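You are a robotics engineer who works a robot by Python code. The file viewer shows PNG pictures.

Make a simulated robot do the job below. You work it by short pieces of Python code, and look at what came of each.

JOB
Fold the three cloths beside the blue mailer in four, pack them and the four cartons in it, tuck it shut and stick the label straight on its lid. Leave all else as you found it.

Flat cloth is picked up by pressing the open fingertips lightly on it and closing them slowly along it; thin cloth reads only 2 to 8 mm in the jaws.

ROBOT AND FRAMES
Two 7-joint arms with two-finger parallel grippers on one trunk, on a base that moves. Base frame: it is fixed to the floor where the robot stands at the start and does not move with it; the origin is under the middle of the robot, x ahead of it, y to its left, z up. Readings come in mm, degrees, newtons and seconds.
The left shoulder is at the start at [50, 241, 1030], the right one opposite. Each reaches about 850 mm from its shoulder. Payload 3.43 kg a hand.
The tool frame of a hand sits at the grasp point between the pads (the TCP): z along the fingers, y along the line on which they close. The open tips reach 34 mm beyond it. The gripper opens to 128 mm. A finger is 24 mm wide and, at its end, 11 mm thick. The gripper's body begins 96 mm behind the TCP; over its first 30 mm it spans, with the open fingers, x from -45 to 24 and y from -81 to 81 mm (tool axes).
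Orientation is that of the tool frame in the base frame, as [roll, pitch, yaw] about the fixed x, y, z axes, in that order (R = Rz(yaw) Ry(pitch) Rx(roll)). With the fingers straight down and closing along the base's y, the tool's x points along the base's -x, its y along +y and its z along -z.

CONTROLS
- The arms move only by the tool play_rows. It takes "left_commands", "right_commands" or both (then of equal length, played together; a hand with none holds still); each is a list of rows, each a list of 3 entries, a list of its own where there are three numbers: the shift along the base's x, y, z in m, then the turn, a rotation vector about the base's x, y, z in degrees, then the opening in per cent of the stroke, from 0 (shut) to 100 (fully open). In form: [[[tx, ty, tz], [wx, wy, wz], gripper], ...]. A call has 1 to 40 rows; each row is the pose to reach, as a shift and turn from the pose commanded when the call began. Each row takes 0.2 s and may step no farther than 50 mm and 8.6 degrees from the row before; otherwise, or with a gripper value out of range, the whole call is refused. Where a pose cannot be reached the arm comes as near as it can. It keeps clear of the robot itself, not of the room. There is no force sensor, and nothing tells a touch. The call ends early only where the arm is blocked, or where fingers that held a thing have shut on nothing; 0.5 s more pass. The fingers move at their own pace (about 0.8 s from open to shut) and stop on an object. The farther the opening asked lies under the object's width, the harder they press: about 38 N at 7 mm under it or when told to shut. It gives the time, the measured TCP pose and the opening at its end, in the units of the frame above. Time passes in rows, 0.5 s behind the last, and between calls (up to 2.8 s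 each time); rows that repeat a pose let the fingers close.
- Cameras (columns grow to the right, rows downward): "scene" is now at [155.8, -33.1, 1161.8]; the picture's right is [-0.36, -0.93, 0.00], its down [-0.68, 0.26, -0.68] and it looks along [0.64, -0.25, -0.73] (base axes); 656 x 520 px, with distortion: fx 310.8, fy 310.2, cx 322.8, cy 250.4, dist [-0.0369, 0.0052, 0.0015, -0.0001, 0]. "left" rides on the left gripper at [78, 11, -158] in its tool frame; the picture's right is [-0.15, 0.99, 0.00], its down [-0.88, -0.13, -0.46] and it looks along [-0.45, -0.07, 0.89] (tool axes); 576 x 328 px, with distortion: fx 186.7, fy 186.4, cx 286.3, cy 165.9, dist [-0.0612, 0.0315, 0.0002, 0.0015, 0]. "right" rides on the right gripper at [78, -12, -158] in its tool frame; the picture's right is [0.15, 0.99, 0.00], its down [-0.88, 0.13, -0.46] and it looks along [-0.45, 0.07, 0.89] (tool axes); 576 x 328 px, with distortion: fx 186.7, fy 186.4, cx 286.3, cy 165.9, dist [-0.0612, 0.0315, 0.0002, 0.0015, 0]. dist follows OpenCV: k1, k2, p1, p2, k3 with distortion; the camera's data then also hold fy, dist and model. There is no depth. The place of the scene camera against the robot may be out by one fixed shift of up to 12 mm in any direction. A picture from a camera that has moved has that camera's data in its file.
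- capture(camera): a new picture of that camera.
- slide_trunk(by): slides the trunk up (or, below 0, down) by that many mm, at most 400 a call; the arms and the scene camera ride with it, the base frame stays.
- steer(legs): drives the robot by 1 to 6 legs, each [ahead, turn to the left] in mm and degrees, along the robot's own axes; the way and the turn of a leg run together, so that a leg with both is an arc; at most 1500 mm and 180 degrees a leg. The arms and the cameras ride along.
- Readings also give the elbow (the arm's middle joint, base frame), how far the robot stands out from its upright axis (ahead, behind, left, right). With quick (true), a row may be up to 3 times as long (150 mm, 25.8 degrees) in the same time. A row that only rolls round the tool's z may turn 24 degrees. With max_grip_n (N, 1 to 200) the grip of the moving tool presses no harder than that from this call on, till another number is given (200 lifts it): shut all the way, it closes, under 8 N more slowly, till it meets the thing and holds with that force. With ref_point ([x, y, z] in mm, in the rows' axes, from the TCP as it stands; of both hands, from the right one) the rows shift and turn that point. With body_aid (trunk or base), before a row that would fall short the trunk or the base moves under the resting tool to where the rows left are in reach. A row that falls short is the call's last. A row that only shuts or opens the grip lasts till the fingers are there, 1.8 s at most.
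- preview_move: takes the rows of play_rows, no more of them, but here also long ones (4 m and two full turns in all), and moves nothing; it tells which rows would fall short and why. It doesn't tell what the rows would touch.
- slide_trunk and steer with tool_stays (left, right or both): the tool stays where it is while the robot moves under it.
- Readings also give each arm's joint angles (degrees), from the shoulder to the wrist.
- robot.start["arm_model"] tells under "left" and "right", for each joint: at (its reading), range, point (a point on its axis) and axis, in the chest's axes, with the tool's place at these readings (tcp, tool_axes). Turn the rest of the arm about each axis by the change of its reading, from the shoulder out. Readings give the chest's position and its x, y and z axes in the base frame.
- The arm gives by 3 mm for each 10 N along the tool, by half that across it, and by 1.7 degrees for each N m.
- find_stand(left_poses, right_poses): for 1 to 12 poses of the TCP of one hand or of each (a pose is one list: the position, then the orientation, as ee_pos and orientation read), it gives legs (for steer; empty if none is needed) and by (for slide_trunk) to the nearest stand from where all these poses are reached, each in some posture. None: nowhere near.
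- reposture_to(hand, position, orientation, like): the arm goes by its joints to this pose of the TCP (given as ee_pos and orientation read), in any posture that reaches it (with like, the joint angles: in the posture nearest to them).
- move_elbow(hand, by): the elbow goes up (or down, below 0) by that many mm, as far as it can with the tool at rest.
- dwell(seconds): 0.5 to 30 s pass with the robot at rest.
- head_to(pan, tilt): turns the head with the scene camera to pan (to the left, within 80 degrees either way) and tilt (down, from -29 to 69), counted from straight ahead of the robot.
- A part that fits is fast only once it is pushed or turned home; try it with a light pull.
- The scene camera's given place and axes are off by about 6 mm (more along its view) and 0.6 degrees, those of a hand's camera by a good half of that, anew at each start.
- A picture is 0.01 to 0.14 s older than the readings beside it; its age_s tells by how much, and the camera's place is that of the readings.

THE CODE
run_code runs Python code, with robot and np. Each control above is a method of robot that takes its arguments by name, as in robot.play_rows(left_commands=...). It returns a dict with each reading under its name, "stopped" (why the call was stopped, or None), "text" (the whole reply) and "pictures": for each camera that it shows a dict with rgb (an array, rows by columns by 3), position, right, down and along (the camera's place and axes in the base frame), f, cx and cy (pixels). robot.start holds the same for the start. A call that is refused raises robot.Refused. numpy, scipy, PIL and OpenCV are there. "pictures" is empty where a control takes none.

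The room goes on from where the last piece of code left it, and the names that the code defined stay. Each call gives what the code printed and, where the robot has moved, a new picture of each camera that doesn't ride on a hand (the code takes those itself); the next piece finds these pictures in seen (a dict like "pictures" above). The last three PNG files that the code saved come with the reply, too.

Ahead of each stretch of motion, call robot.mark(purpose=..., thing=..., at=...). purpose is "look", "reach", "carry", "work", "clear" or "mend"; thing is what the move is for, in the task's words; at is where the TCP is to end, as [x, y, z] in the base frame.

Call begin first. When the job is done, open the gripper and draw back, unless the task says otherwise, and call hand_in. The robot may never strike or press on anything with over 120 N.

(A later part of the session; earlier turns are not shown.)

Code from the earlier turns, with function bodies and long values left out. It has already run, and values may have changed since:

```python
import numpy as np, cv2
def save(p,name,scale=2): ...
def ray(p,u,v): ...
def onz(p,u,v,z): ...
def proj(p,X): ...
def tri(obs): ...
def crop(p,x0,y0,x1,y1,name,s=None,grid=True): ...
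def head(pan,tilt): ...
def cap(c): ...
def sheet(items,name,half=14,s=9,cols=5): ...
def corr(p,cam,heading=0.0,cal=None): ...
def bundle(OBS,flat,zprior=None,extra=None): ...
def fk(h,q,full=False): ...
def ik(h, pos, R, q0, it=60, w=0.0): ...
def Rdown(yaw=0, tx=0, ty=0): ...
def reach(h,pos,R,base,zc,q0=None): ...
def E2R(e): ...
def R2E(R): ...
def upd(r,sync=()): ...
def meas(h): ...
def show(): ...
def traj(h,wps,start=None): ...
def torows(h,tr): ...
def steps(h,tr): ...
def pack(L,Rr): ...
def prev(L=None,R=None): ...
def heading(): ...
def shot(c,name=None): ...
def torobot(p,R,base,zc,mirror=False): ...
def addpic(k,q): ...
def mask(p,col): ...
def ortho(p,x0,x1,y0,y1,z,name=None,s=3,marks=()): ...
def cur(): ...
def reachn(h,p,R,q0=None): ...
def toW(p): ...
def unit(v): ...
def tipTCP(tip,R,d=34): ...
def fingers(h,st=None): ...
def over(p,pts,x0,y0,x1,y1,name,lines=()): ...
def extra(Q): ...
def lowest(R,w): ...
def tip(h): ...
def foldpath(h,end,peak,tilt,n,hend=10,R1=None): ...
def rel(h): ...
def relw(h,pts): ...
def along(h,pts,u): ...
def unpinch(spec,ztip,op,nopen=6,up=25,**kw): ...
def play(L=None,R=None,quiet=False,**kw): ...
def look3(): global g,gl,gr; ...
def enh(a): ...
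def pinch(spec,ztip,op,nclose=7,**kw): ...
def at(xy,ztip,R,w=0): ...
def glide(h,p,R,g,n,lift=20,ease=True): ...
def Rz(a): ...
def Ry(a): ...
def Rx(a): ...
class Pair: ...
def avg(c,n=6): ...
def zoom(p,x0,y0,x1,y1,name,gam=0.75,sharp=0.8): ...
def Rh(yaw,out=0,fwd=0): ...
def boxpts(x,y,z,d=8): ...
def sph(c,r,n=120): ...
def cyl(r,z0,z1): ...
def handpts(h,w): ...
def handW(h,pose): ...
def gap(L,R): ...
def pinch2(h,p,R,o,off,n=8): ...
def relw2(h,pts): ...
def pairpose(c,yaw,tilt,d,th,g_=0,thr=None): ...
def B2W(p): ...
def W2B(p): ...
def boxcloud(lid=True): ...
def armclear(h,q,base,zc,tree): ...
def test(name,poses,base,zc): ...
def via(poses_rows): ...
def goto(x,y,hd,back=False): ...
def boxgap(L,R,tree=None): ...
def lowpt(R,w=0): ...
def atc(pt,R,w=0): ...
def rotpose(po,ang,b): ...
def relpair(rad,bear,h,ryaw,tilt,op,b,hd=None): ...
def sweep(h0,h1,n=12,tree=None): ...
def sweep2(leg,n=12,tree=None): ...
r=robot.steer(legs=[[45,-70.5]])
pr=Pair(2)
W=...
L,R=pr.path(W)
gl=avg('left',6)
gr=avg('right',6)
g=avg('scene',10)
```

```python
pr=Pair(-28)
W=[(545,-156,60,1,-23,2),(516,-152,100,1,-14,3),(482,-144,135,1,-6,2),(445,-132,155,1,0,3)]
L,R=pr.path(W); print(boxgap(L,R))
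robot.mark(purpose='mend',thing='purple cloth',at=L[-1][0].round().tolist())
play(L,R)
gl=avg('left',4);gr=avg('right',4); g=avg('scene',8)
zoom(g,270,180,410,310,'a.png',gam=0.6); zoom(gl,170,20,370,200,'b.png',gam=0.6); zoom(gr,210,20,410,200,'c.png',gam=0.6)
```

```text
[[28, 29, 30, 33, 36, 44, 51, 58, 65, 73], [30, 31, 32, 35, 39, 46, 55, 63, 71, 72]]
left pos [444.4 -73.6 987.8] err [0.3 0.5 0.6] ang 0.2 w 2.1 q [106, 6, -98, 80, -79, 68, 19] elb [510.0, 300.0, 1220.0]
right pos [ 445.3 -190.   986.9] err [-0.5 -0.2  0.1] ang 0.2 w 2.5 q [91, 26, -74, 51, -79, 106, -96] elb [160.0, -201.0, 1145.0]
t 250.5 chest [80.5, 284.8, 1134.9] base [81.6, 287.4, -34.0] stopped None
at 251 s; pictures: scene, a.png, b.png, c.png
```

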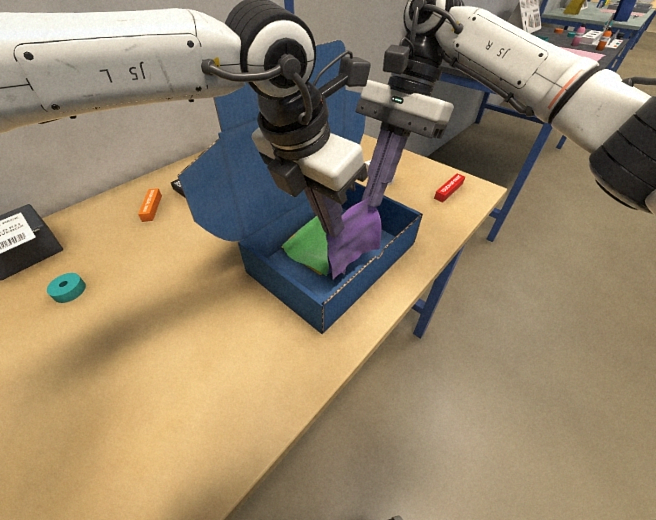

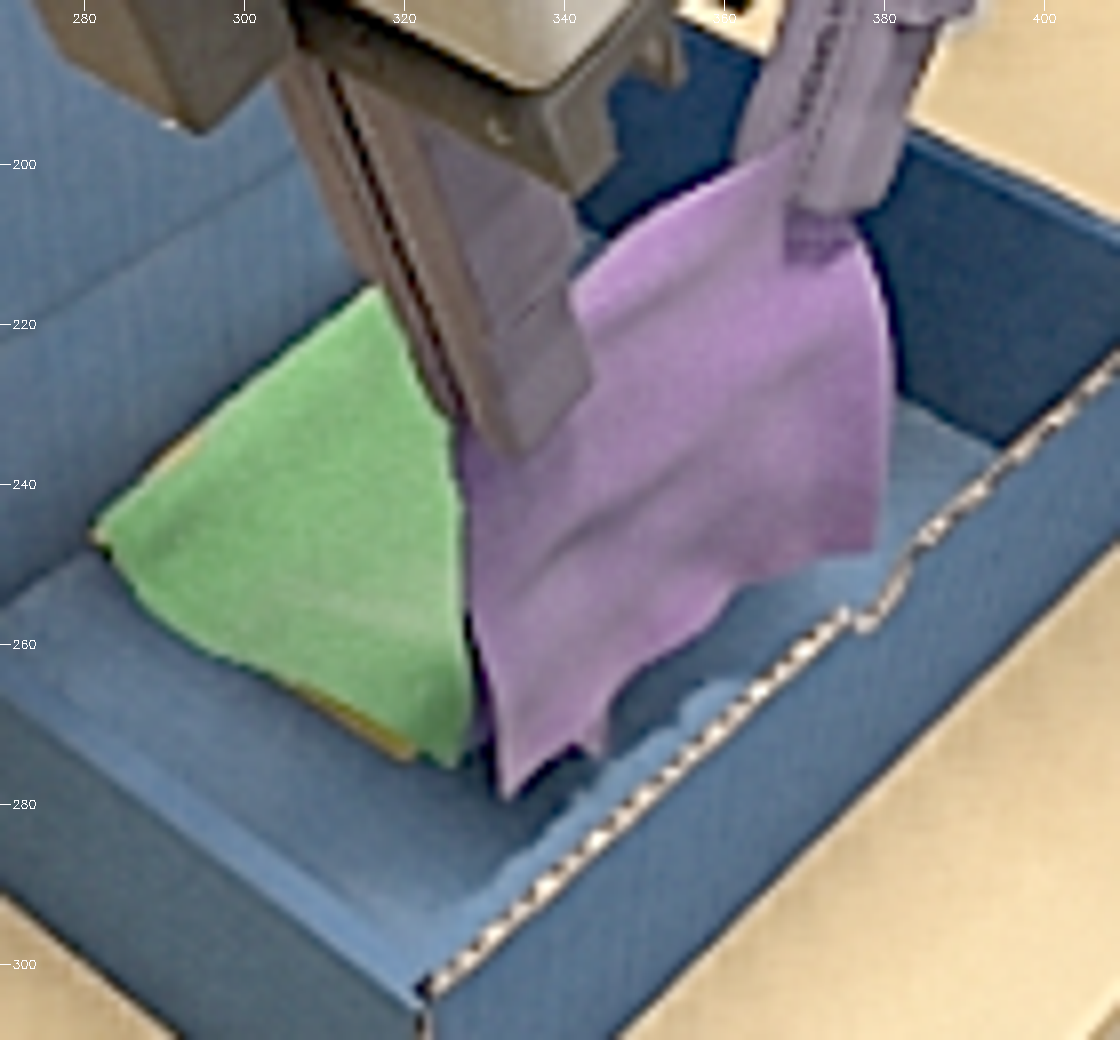

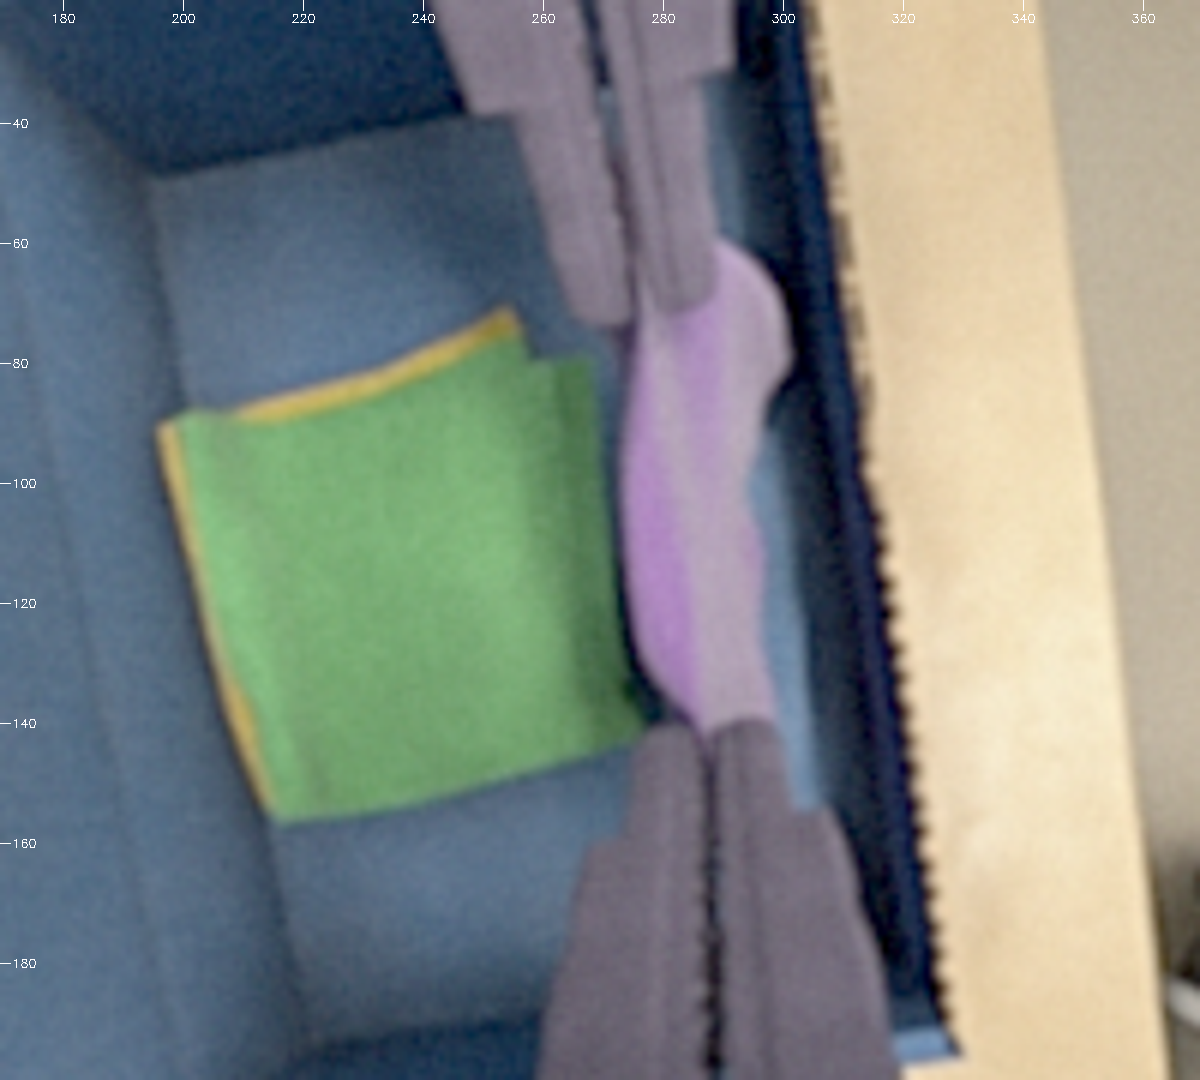

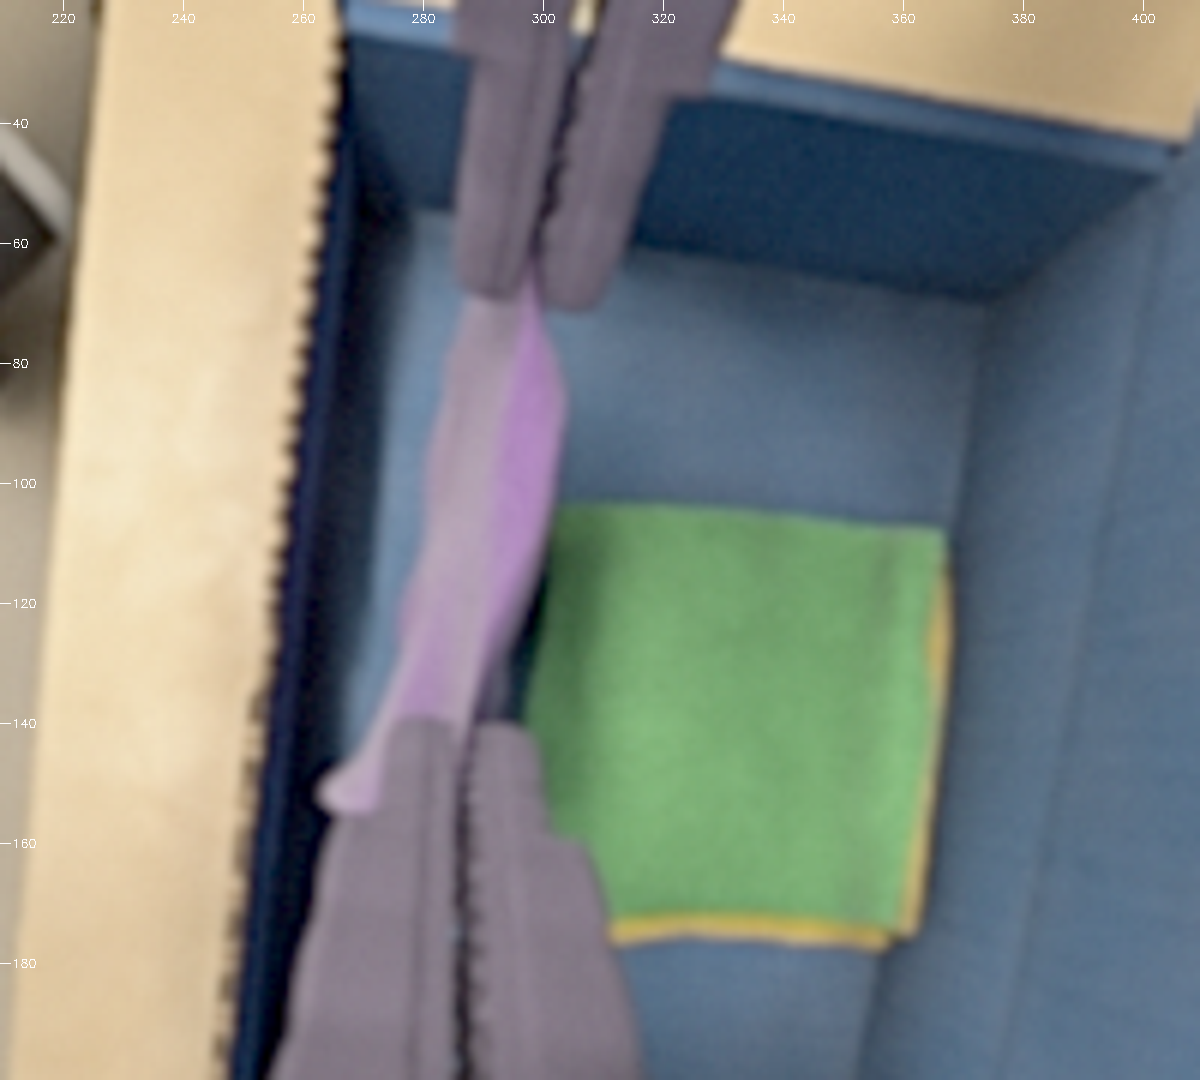

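```python
def onx(p,u,v,x):
    a=onz(p,u,v,900.);o=p['position'];return (o+(a-o)*(x-o[0])/(a[0]-o[0])).round(1)
for x in (430,440,450):
    print(x,[onx(g,*uv,x).tolist() for uv in((333,279),(344,274),(329,273),(378.5,248))])
print(tip('left'),tip('right'))
```

```text
430 [[430.0, -71.9, 866.9], [430.0, -101.2, 855.0], [430.0, -61.2, 891.4], [430.0, -205.4, 845.3]]
440 [[440.0, -83.6, 848.1], [440.0, -114.3, 835.7], [440.0, -72.5, 873.8], [440.0, -223.3, 825.5]]
450 [[450.0, -95.4, 829.4], [450.0, -127.5, 816.4], [450.0, -83.8, 856.2], [450.0, -241.2, 805.8]]
[444.31732229 -85.73159513 955.23494274] [ 445.68267771 -178.26840487  954.76505726]
at 251 s; pictures: none, as the robot has not moved
```

```python
pr=Pair(0)
W=[(433,-118,130,1,4,2),(441,-119,113,1,5,2),(466,-127,101,1,1,2),(497,-140,84,1,-7,2),(526,-153,71,1,-15,2),(547,-163,54,1,-23,2),(556,-168,35,1,-28,2)]
L,R=pr.path(W); print(boxgap(L,R))
robot.mark(purpose='mend',thing='purple cloth',at=L[-1][0].round().tolist())
play(L,R)
gl=avg('left',6);gr=avg('right',6);g=avg('scene',10)
zoom(g,280,215,375,285,'a.png',gam=0.6)
ortho(gl,420,620,-260,-60,825,'b.png',s=4);ortho(gr,420,620,-260,-60,825,'c.png',s=4)
```

```text
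[[58, 46, 39, 37, 42, 49, 43, 37, 34, 29, 27, 27, 28, 30], [57, 45, 39, 36, 41, 53, 48, 42, 35, 31, 29, 29, 29, 17]]
left pos [ 540.7 -110.3  863. ] err [ 0.8  0.  -0.4] ang 0.3 w 2.1 q [99, -6, -118, 69, -107, 57, 26] elb [479.0, 244.0, 1172.0]
right pos [ 542.1 -225.9  862.9] err [ 0.1  0.1 -0.1] ang 0.3 w 2.5 q [75, 24, -68, 42, -81, 72, -120] elb [160.0, -193.0, 1066.0]
t 254.0 chest [80.4, 284.9, 1134.0] base [81.6, 287.4, -34.0] stopped None
at 254 s; pictures: scene, a.png, b.png, c.png
```

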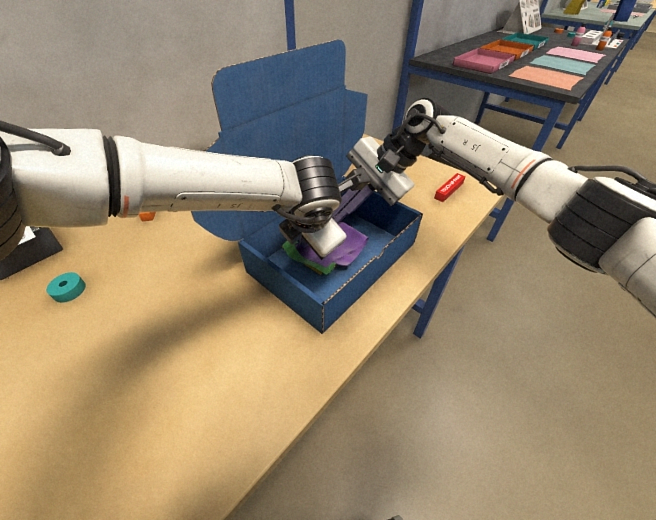

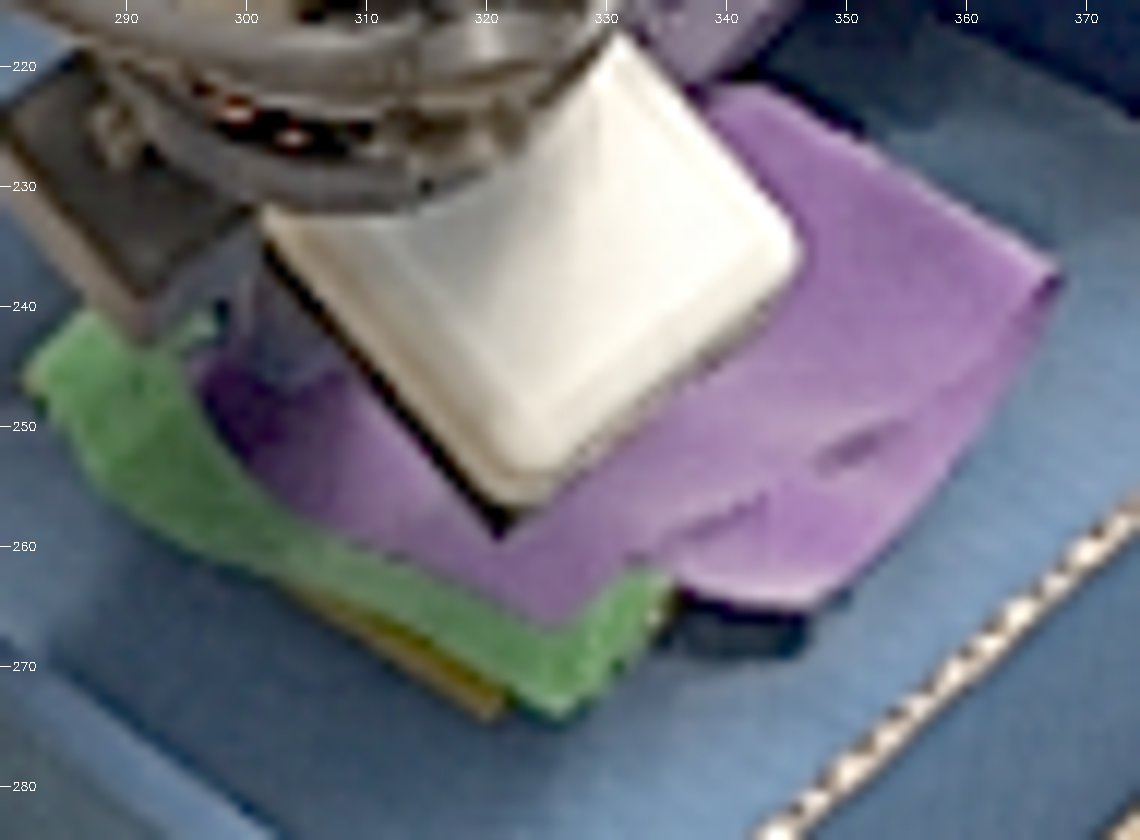

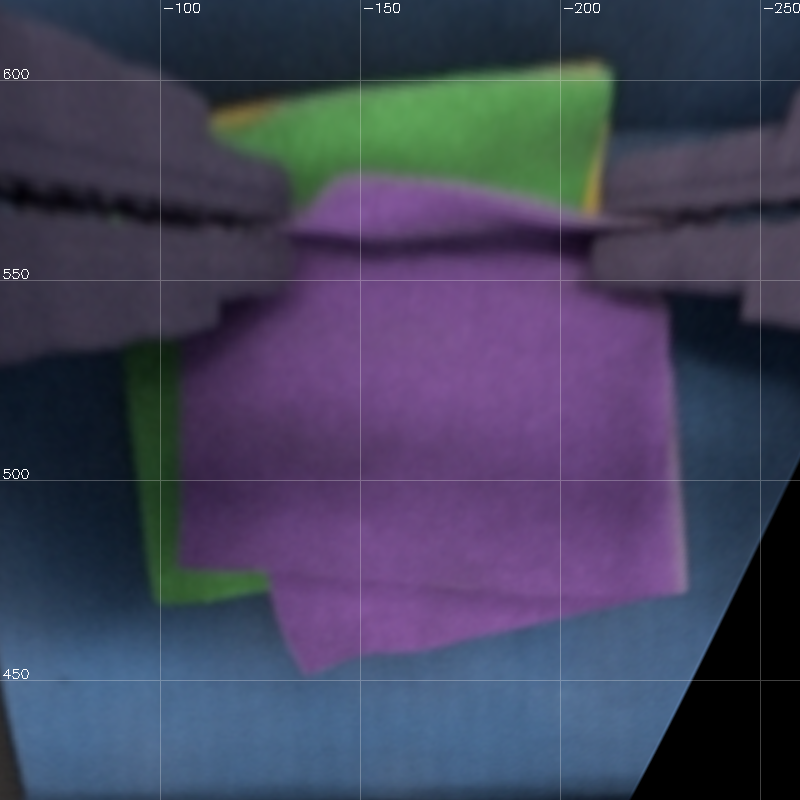

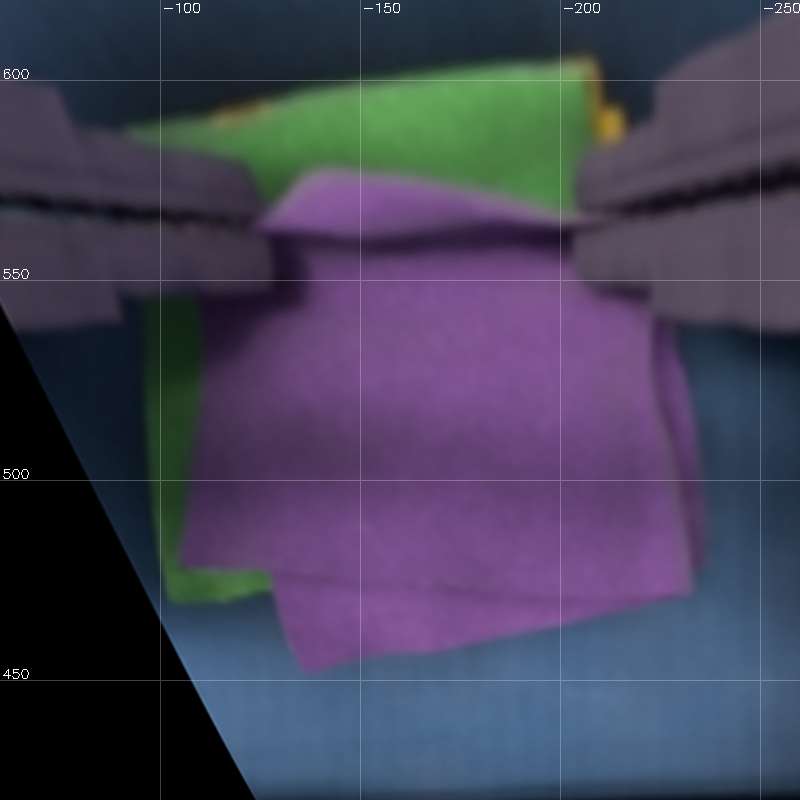

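```python
pr=Pair(-28)
def ppose(pr,c,yaw,tilt,roll,op=(0,0),adv=(0,0,0)):
    F=Rz(yaw)@Ry(tilt)@Rx(roll); out=[]
    for h,o_ in zip(('left','right'),op):
        o,R=pr.loc[h]; o=o+(np.array(adv) if h=='left' else 0); R=F@R
        out.append((tipTCP(np.array(c,float)+F@o,R),R,o_))
    return out
b,zc=cur()
for c,yaw in (((430,-110,1020),0),((420,0,1020),-10),((420,100,990),-20)):
    for roll in (-45,-60):
        test(f'{c[1]} {roll}',ppose(pr,c,yaw,0,roll),b,zc)
```

```text
-110 -45   | l [65, 31, -70, 120, -139, 48, 36] e0/0 arm149 hand84 ch300 | r [126, 18, -110, 85, -79, 98, -65] e0/0 arm175 hand92 ch403
-110 -60   | l [30, 19, -45, 119, -146, 42, 5] e0/0 arm157 hand84 ch293 | r [129, 9, -115, 90, -83, 99, -56] e0/0 arm160 hand91 ch369
0 -45      | l [67, 56, -72, 132, -113, 33, 14] e0/0 arm201 hand97 ch277 | r [130, 5, -109, 85, -66, 100, -44] e0/0 arm189 hand101 ch342
0 -60      | l [40, 54, -58, 130, -116, 19, -2] e0/0 arm213 hand88 ch276 | r [133, -7, -114, 82, -68, 104, -41] e0/0 arm200 hand101 ch323
100 -45    | l [60, 77, -72, 132, -60, 29, -48] e0/0 arm267 hand152 ch268 | r [128, -9, -107, 80, -59, 101, -25] e0/0 arm213 hand111 ch293
100 -60    | l [33, 74, -57, 127, -29, 25, -91] e0/0 arm277 hand138 ch268 | r [127, -22, -110, 68, -61, 112, -27] e6/1 arm216 hand116 ch282
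at 254 s; pictures: none, as the robot has not moved
```

```python
seq=[(ppose(pr,(545,-166,860),1,-23,0),2),(ppose(pr,(516,-158,900),1,-14,0),3),(ppose(pr,(482,-146,940),1,-6,-4),2),(ppose(pr,(450,-132,980),1,0,-22),3),(ppose(pr,(432,-120,1015),0,0,-52),5)]
L,R=via(seq); print(boxgap(L,R)); print(gap(L,R)); prev(L,R)
robot.mark(purpose='mend',thing='purple cloth',at=L[-1][0].round().tolist())
play(L,R)
gl=avg('left',4);gr=avg('right',4); g=avg('scene',8)
zoom(g,290,130,440,290,'a.png',gam=0.6); zoom(gl,170,0,410,220,'b.png',gam=0.6); zoom(gr,170,0,410,220,'c.png',gam=0.6)
```

```text
[[29, 29, 30, 32, 37, 44, 49, 56, 63, 68, 72, 76, 80, 82, 82], [29, 30, 32, 35, 39, 47, 56, 64, 70, 74, 79, 83, 87, 89, 90]]
[24, 24, 24, 24, 24, 24, 24, 24, 24, 24, 23, 24, 24, 25, 24]
rows 15 {'left': (np.float64(25.2), np.float64(6.3)), 'right': (np.float64(28.9), np.float64(6.3))}
every row is in reach
left pos [432.3 -59.3 989.1] err [ 0.2 -0.3  0. ] ang 0.2 w 2.1 q [76, 33, -89, 118, -160, 33, 60] elb [559.0, 438.0, 1070.0]
right pos [ 431.9 -130.3 1080.4] err [0.1 0.2 0.3] ang 0.3 w 2.5 q [122, 16, -107, 87, -87, 102, -61] elb [165.0, -144.0, 1291.0]
t 257.6 chest [80.3, 284.7, 1134.5] base [81.6, 287.4, -34.0] stopped None
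at 258 s; pictures: scene, a.png, b.png, c.png
```

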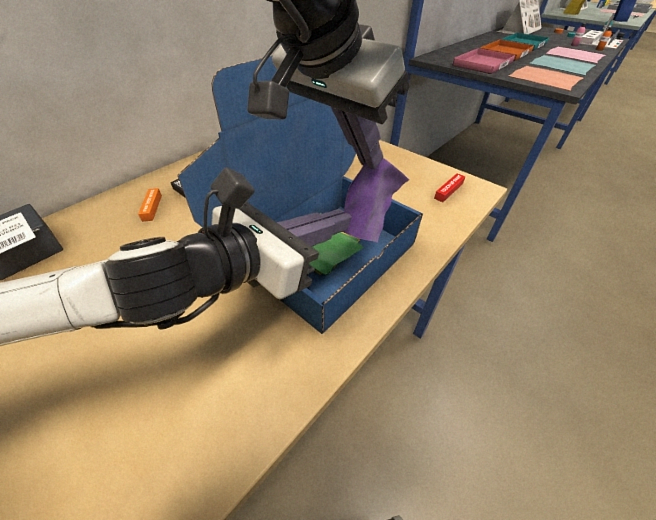

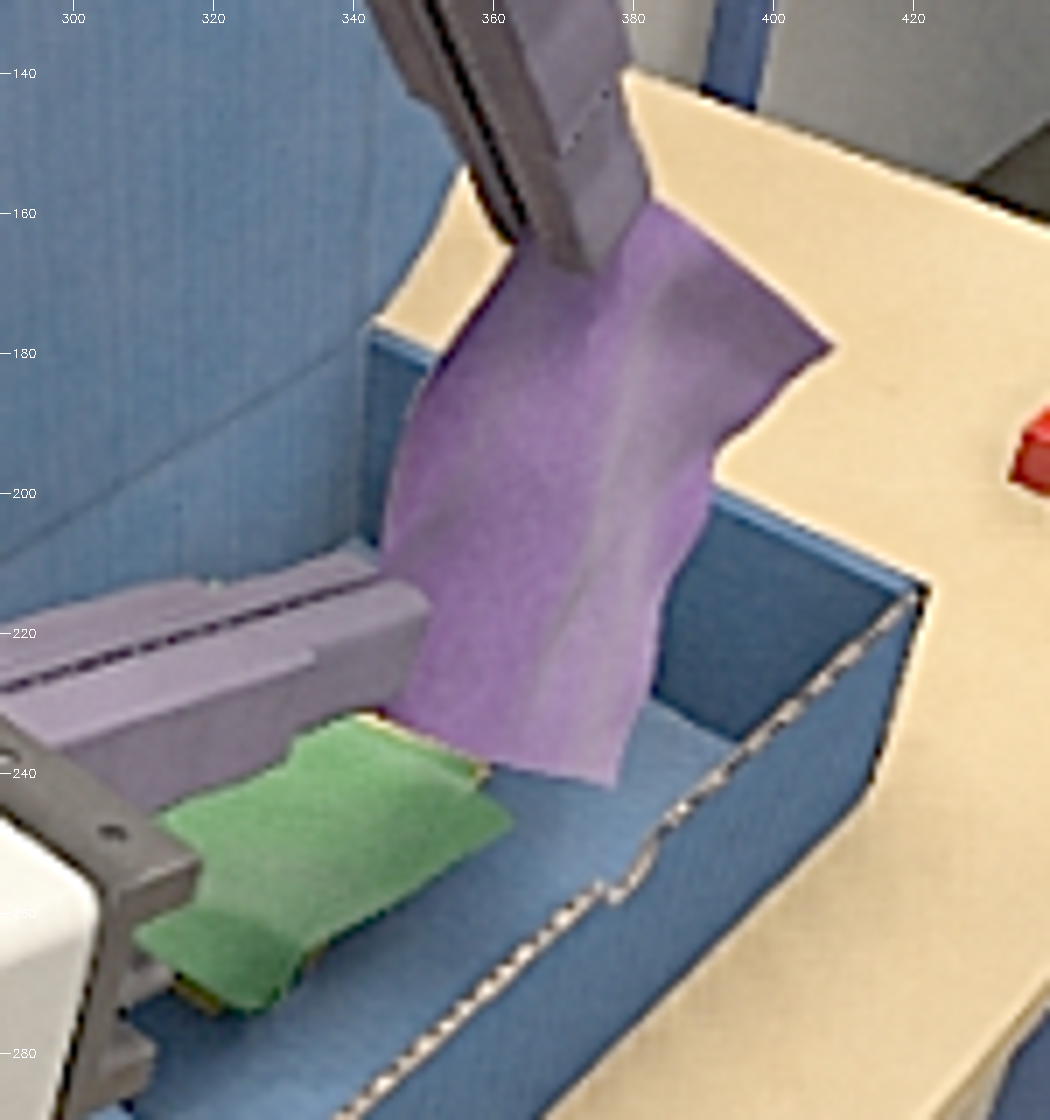

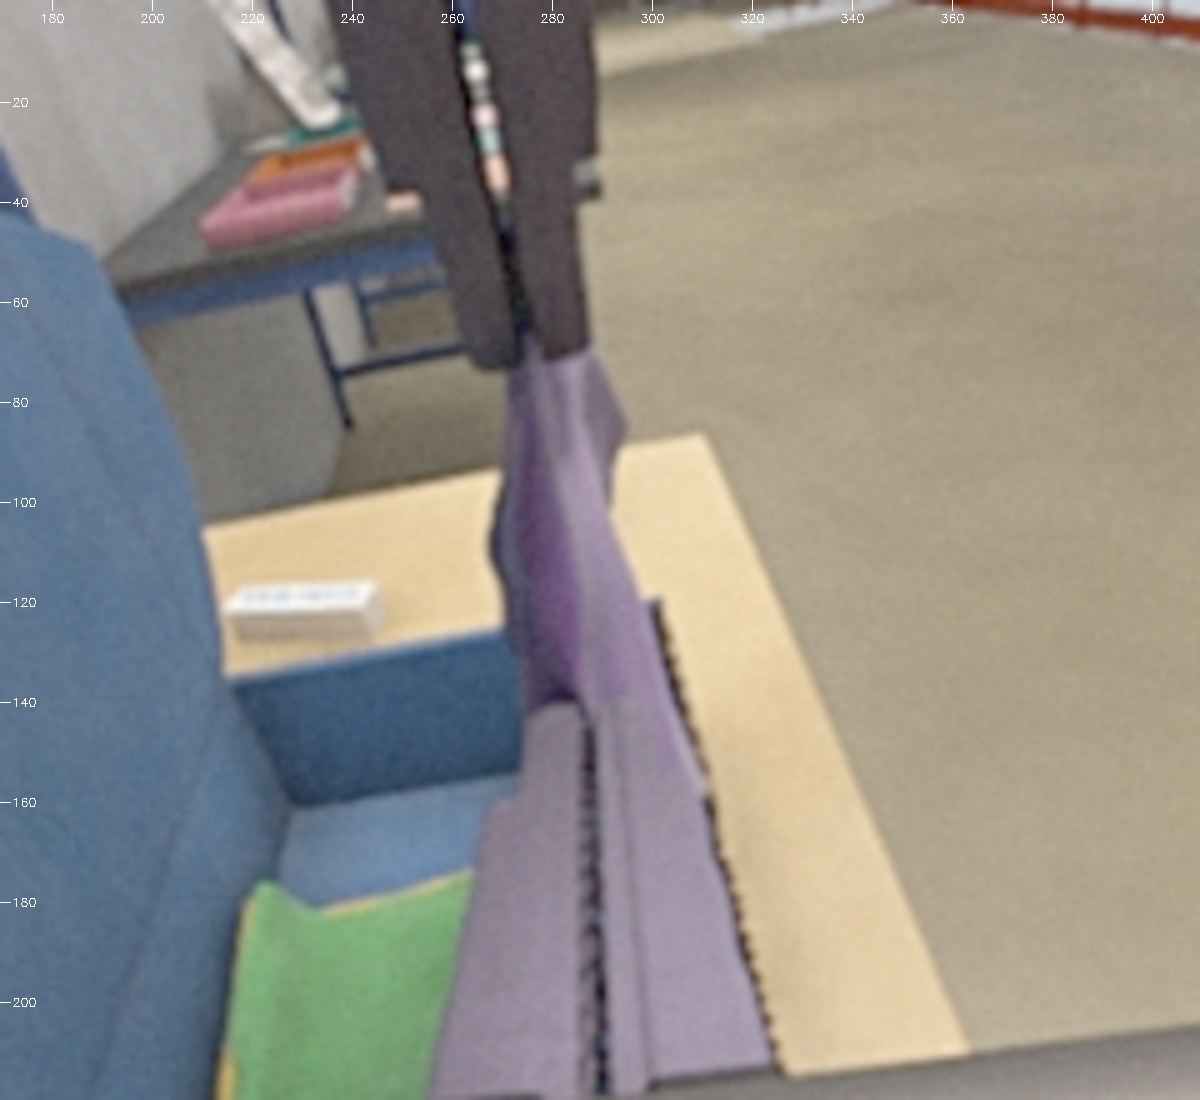

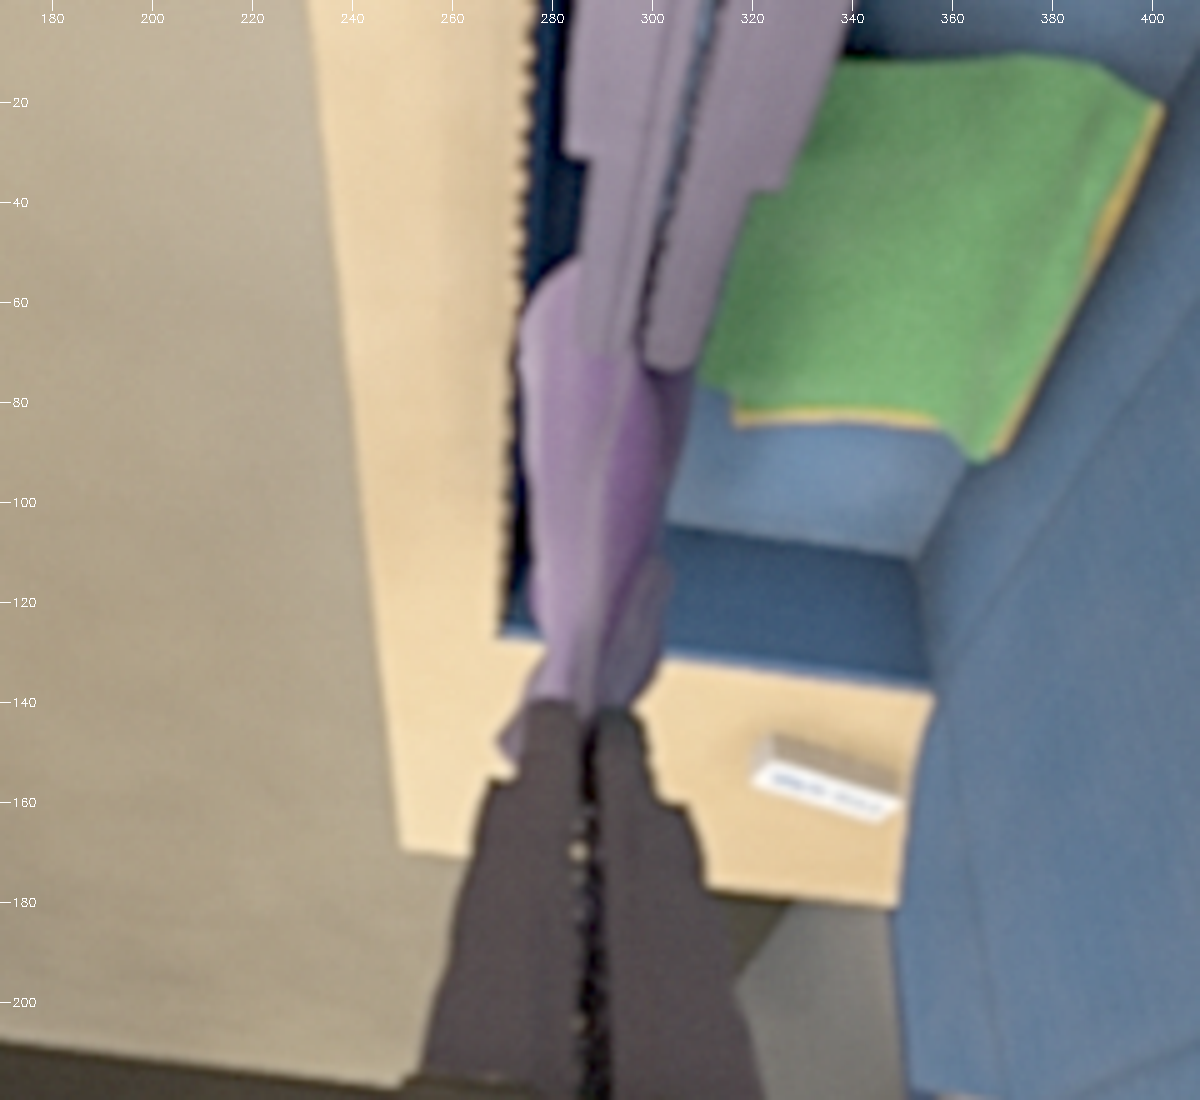

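```python
c0=(432,-120,1015)
a1=ppose(pr,c0,0,0,-52,op=(28,0)); a2=ppose(pr,c0,0,0,-52,op=(28,0),adv=(0,0,-16))
L=traj('left',[(a1[0][0],a1[0][1],28,2),(a1[0][0],a1[0][1],28,1),(a2[0][0],a2[0][1],28,3)])
print(gap(L,None))
robot.mark(purpose='mend',thing='purple cloth',at=L[-1][0].round().tolist())
play(L,None)
gl=avg('left',4);gr=avg('right',4); g=avg('scene',8)
zoom(g,290,130,440,290,'a.png',gam=0.6); zoom(gl,170,0,410,220,'b.png',gam=0.6); zoom(gr,170,0,410,220,'c.png',gam=0.6)
```

```text
[24, 24, 24, 24, 25, 26]
left pos [432.  -72.1 979.2] err [-0.1 -0.5 -0. ] ang 0.2 w 28.1 q [72, 31, -86, 115, -159, 33, 56] elb [553.0, 427.0, 1049.0]
right pos [ 432.  -130.3 1080.4] err [0.2 0.2 0.3] ang 0.2 w 2.5 q [122, 16, -107, 87, -87, 102, -61] elb [165.0, -144.0, 1291.0]
t 259.8 chest [80.3, 284.8, 1134.5] base [81.6, 287.4, -34.0] stopped None
at 260 s; pictures: scene, a.png, b.png, c.png
```

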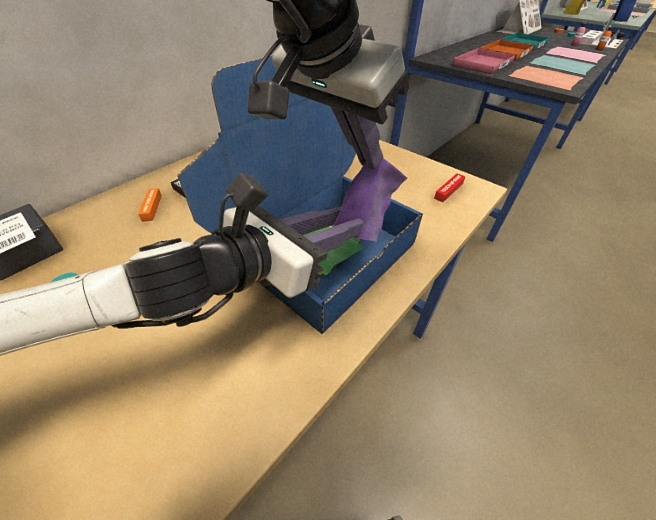

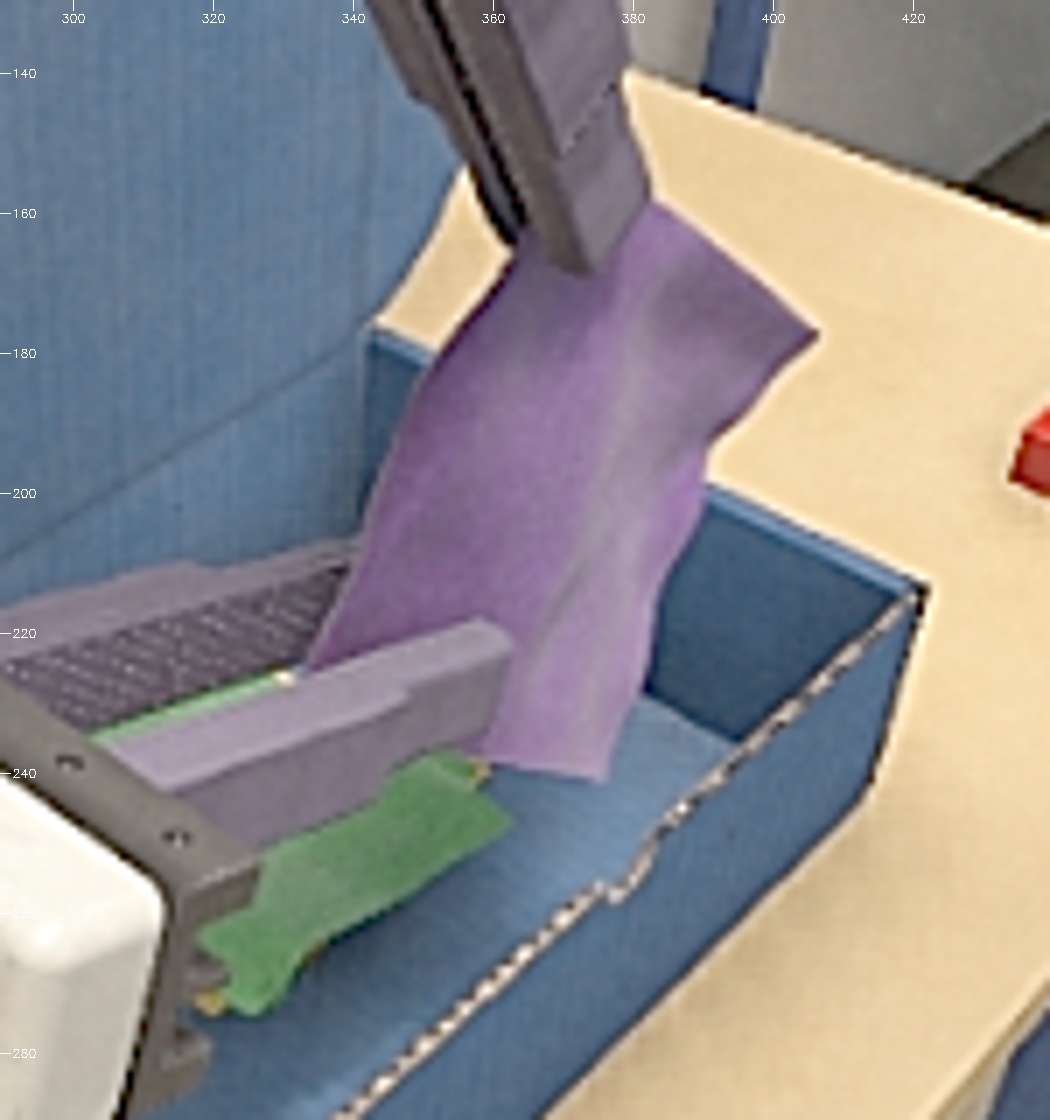

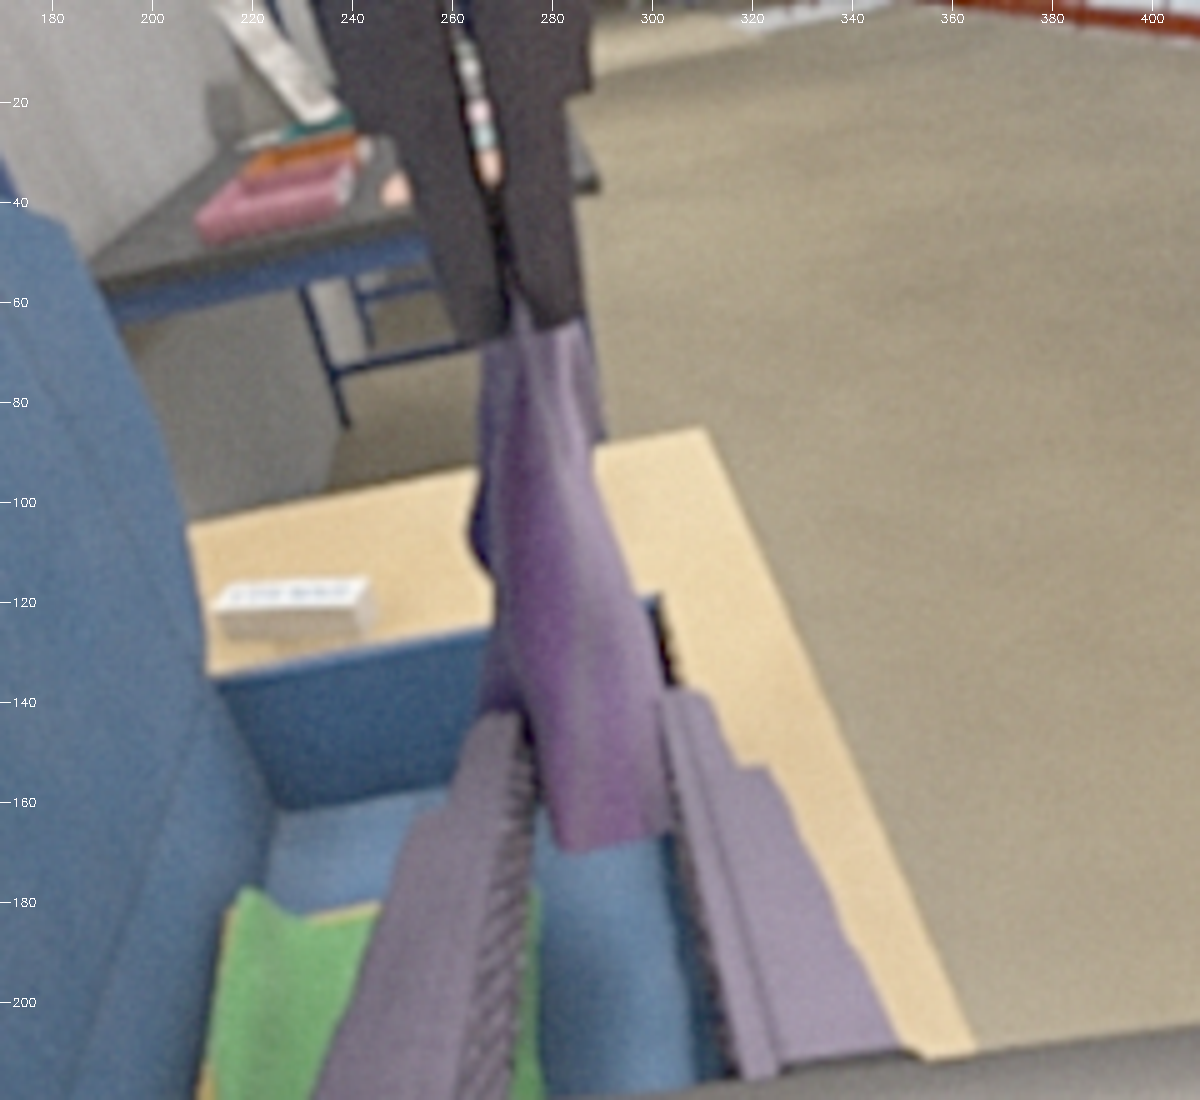

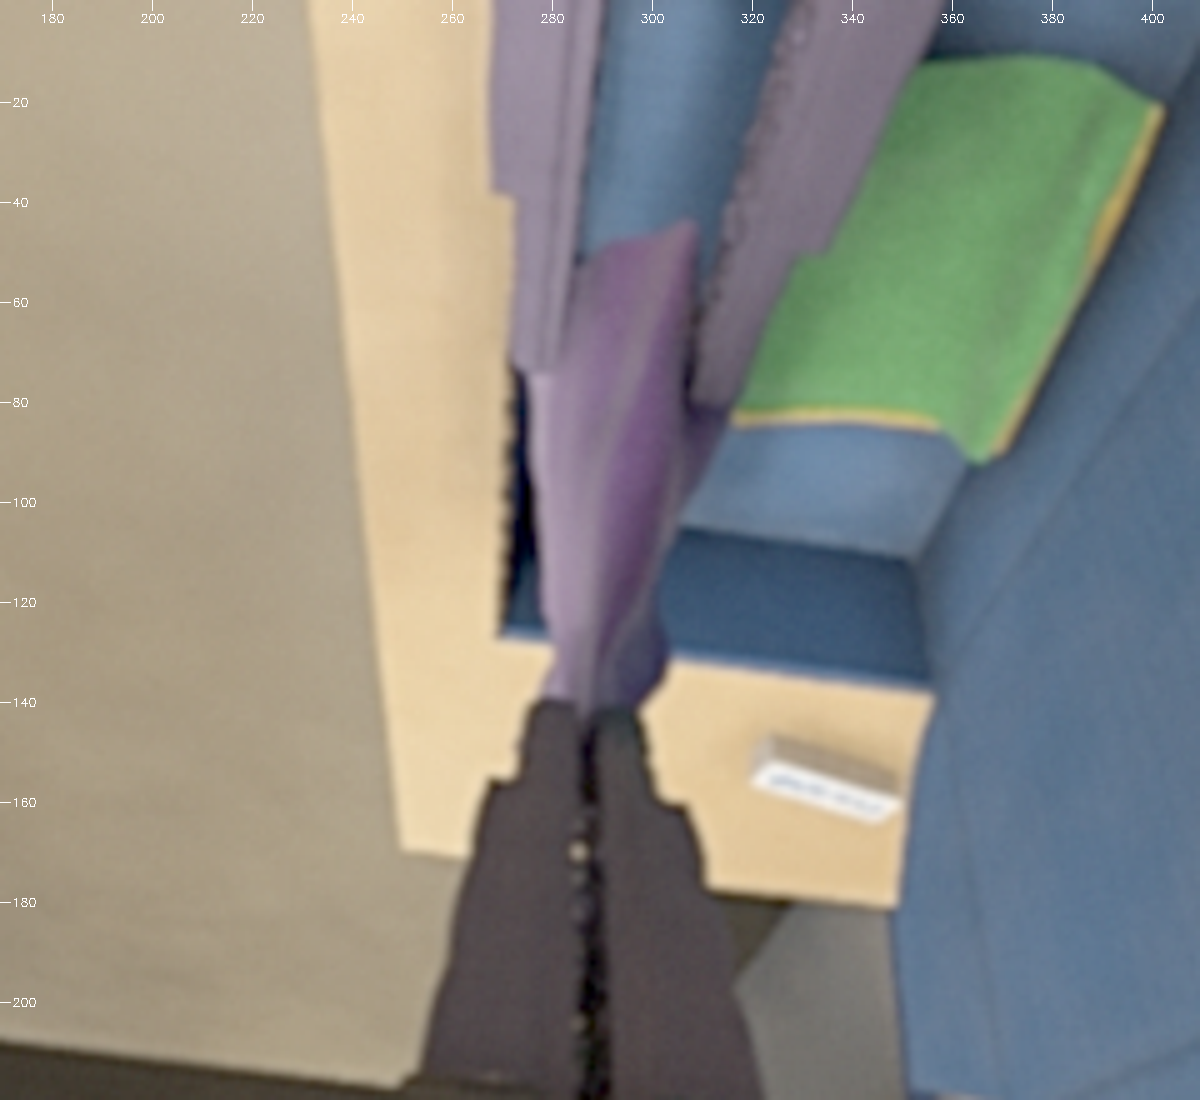

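```python
e=tri([(gl,284,170),(gr,307,44)]); print(e)
F=Rx(-52); print('local',(F.T@(e[0]-c0)).round(1), 'tips',(pr.loc['left'][0]+[0,0,-16]).round(1),pr.loc['right'][0].round(1))
adv=(0,0,-16)
a3=ppose(pr,c0,0,0,-52,adv=adv)
seq=[(a3,4),(a3,2),(ppose(pr,(436,-140,985),1,0,-22,adv=adv),5),(ppose(pr,(438,-150,960),1,0,4,adv=adv),4)]
L,R=via(seq); print(boxgap(L,R)); prev(L,R)
robot.mark(purpose='mend',thing='purple cloth',at=L[-1][0].round().tolist())
play(L,R)
gl=avg('left',4);gr=avg('right',4); g=avg('scene',8)
zoom(g,280,170,420,300,'a.png',gam=0.6); zoom(gl,170,0,410,220,'b.png',gam=0.6); zoom(gr,170,0,410,220,'c.png',gam=0.6)
```

```text
(array([439.2, -78.9, 965.4]), [0.2, 0.2])
local [ 7.2 64.4  1.9] tips [  0.1  46.3 -15.8] [ -0.1 -46.3  -0.2]
[[73, 73, 74, 75, 75, 75, 72, 69, 67, 65, 64, 63, 63, 63, 64], [90, 90, 90, 90, 90, 90, 90, 90, 89, 88, 88, 88, 87, 83, 71]]
rows 15 {'left': (np.float64(3.9), np.float64(6.5)), 'right': (np.float64(17.8), np.float64(6.5))}
every row is in reach
left pos [436.3 -92.9 980.1] err [-0.8  0.4 -0. ] ang 0.2 w 3.1 q [102, -1, -93, 70, -82, 76, 16] elb [494.0, 267.0, 1196.0]
right pos [ 438.5 -208.9  987.5] err [-0.3  0.9 -0.2] ang 0.0 w 2.5 q [98, 26, -94, 43, -62, 102, -104] elb [159.0, -199.0, 1174.0]
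t 269.3 chest [80.3, 284.9, 1134.5] base [81.6, 287.4, -34.0] stopped None
at 270 s; pictures: scene, a.png, b.png, c.png
```

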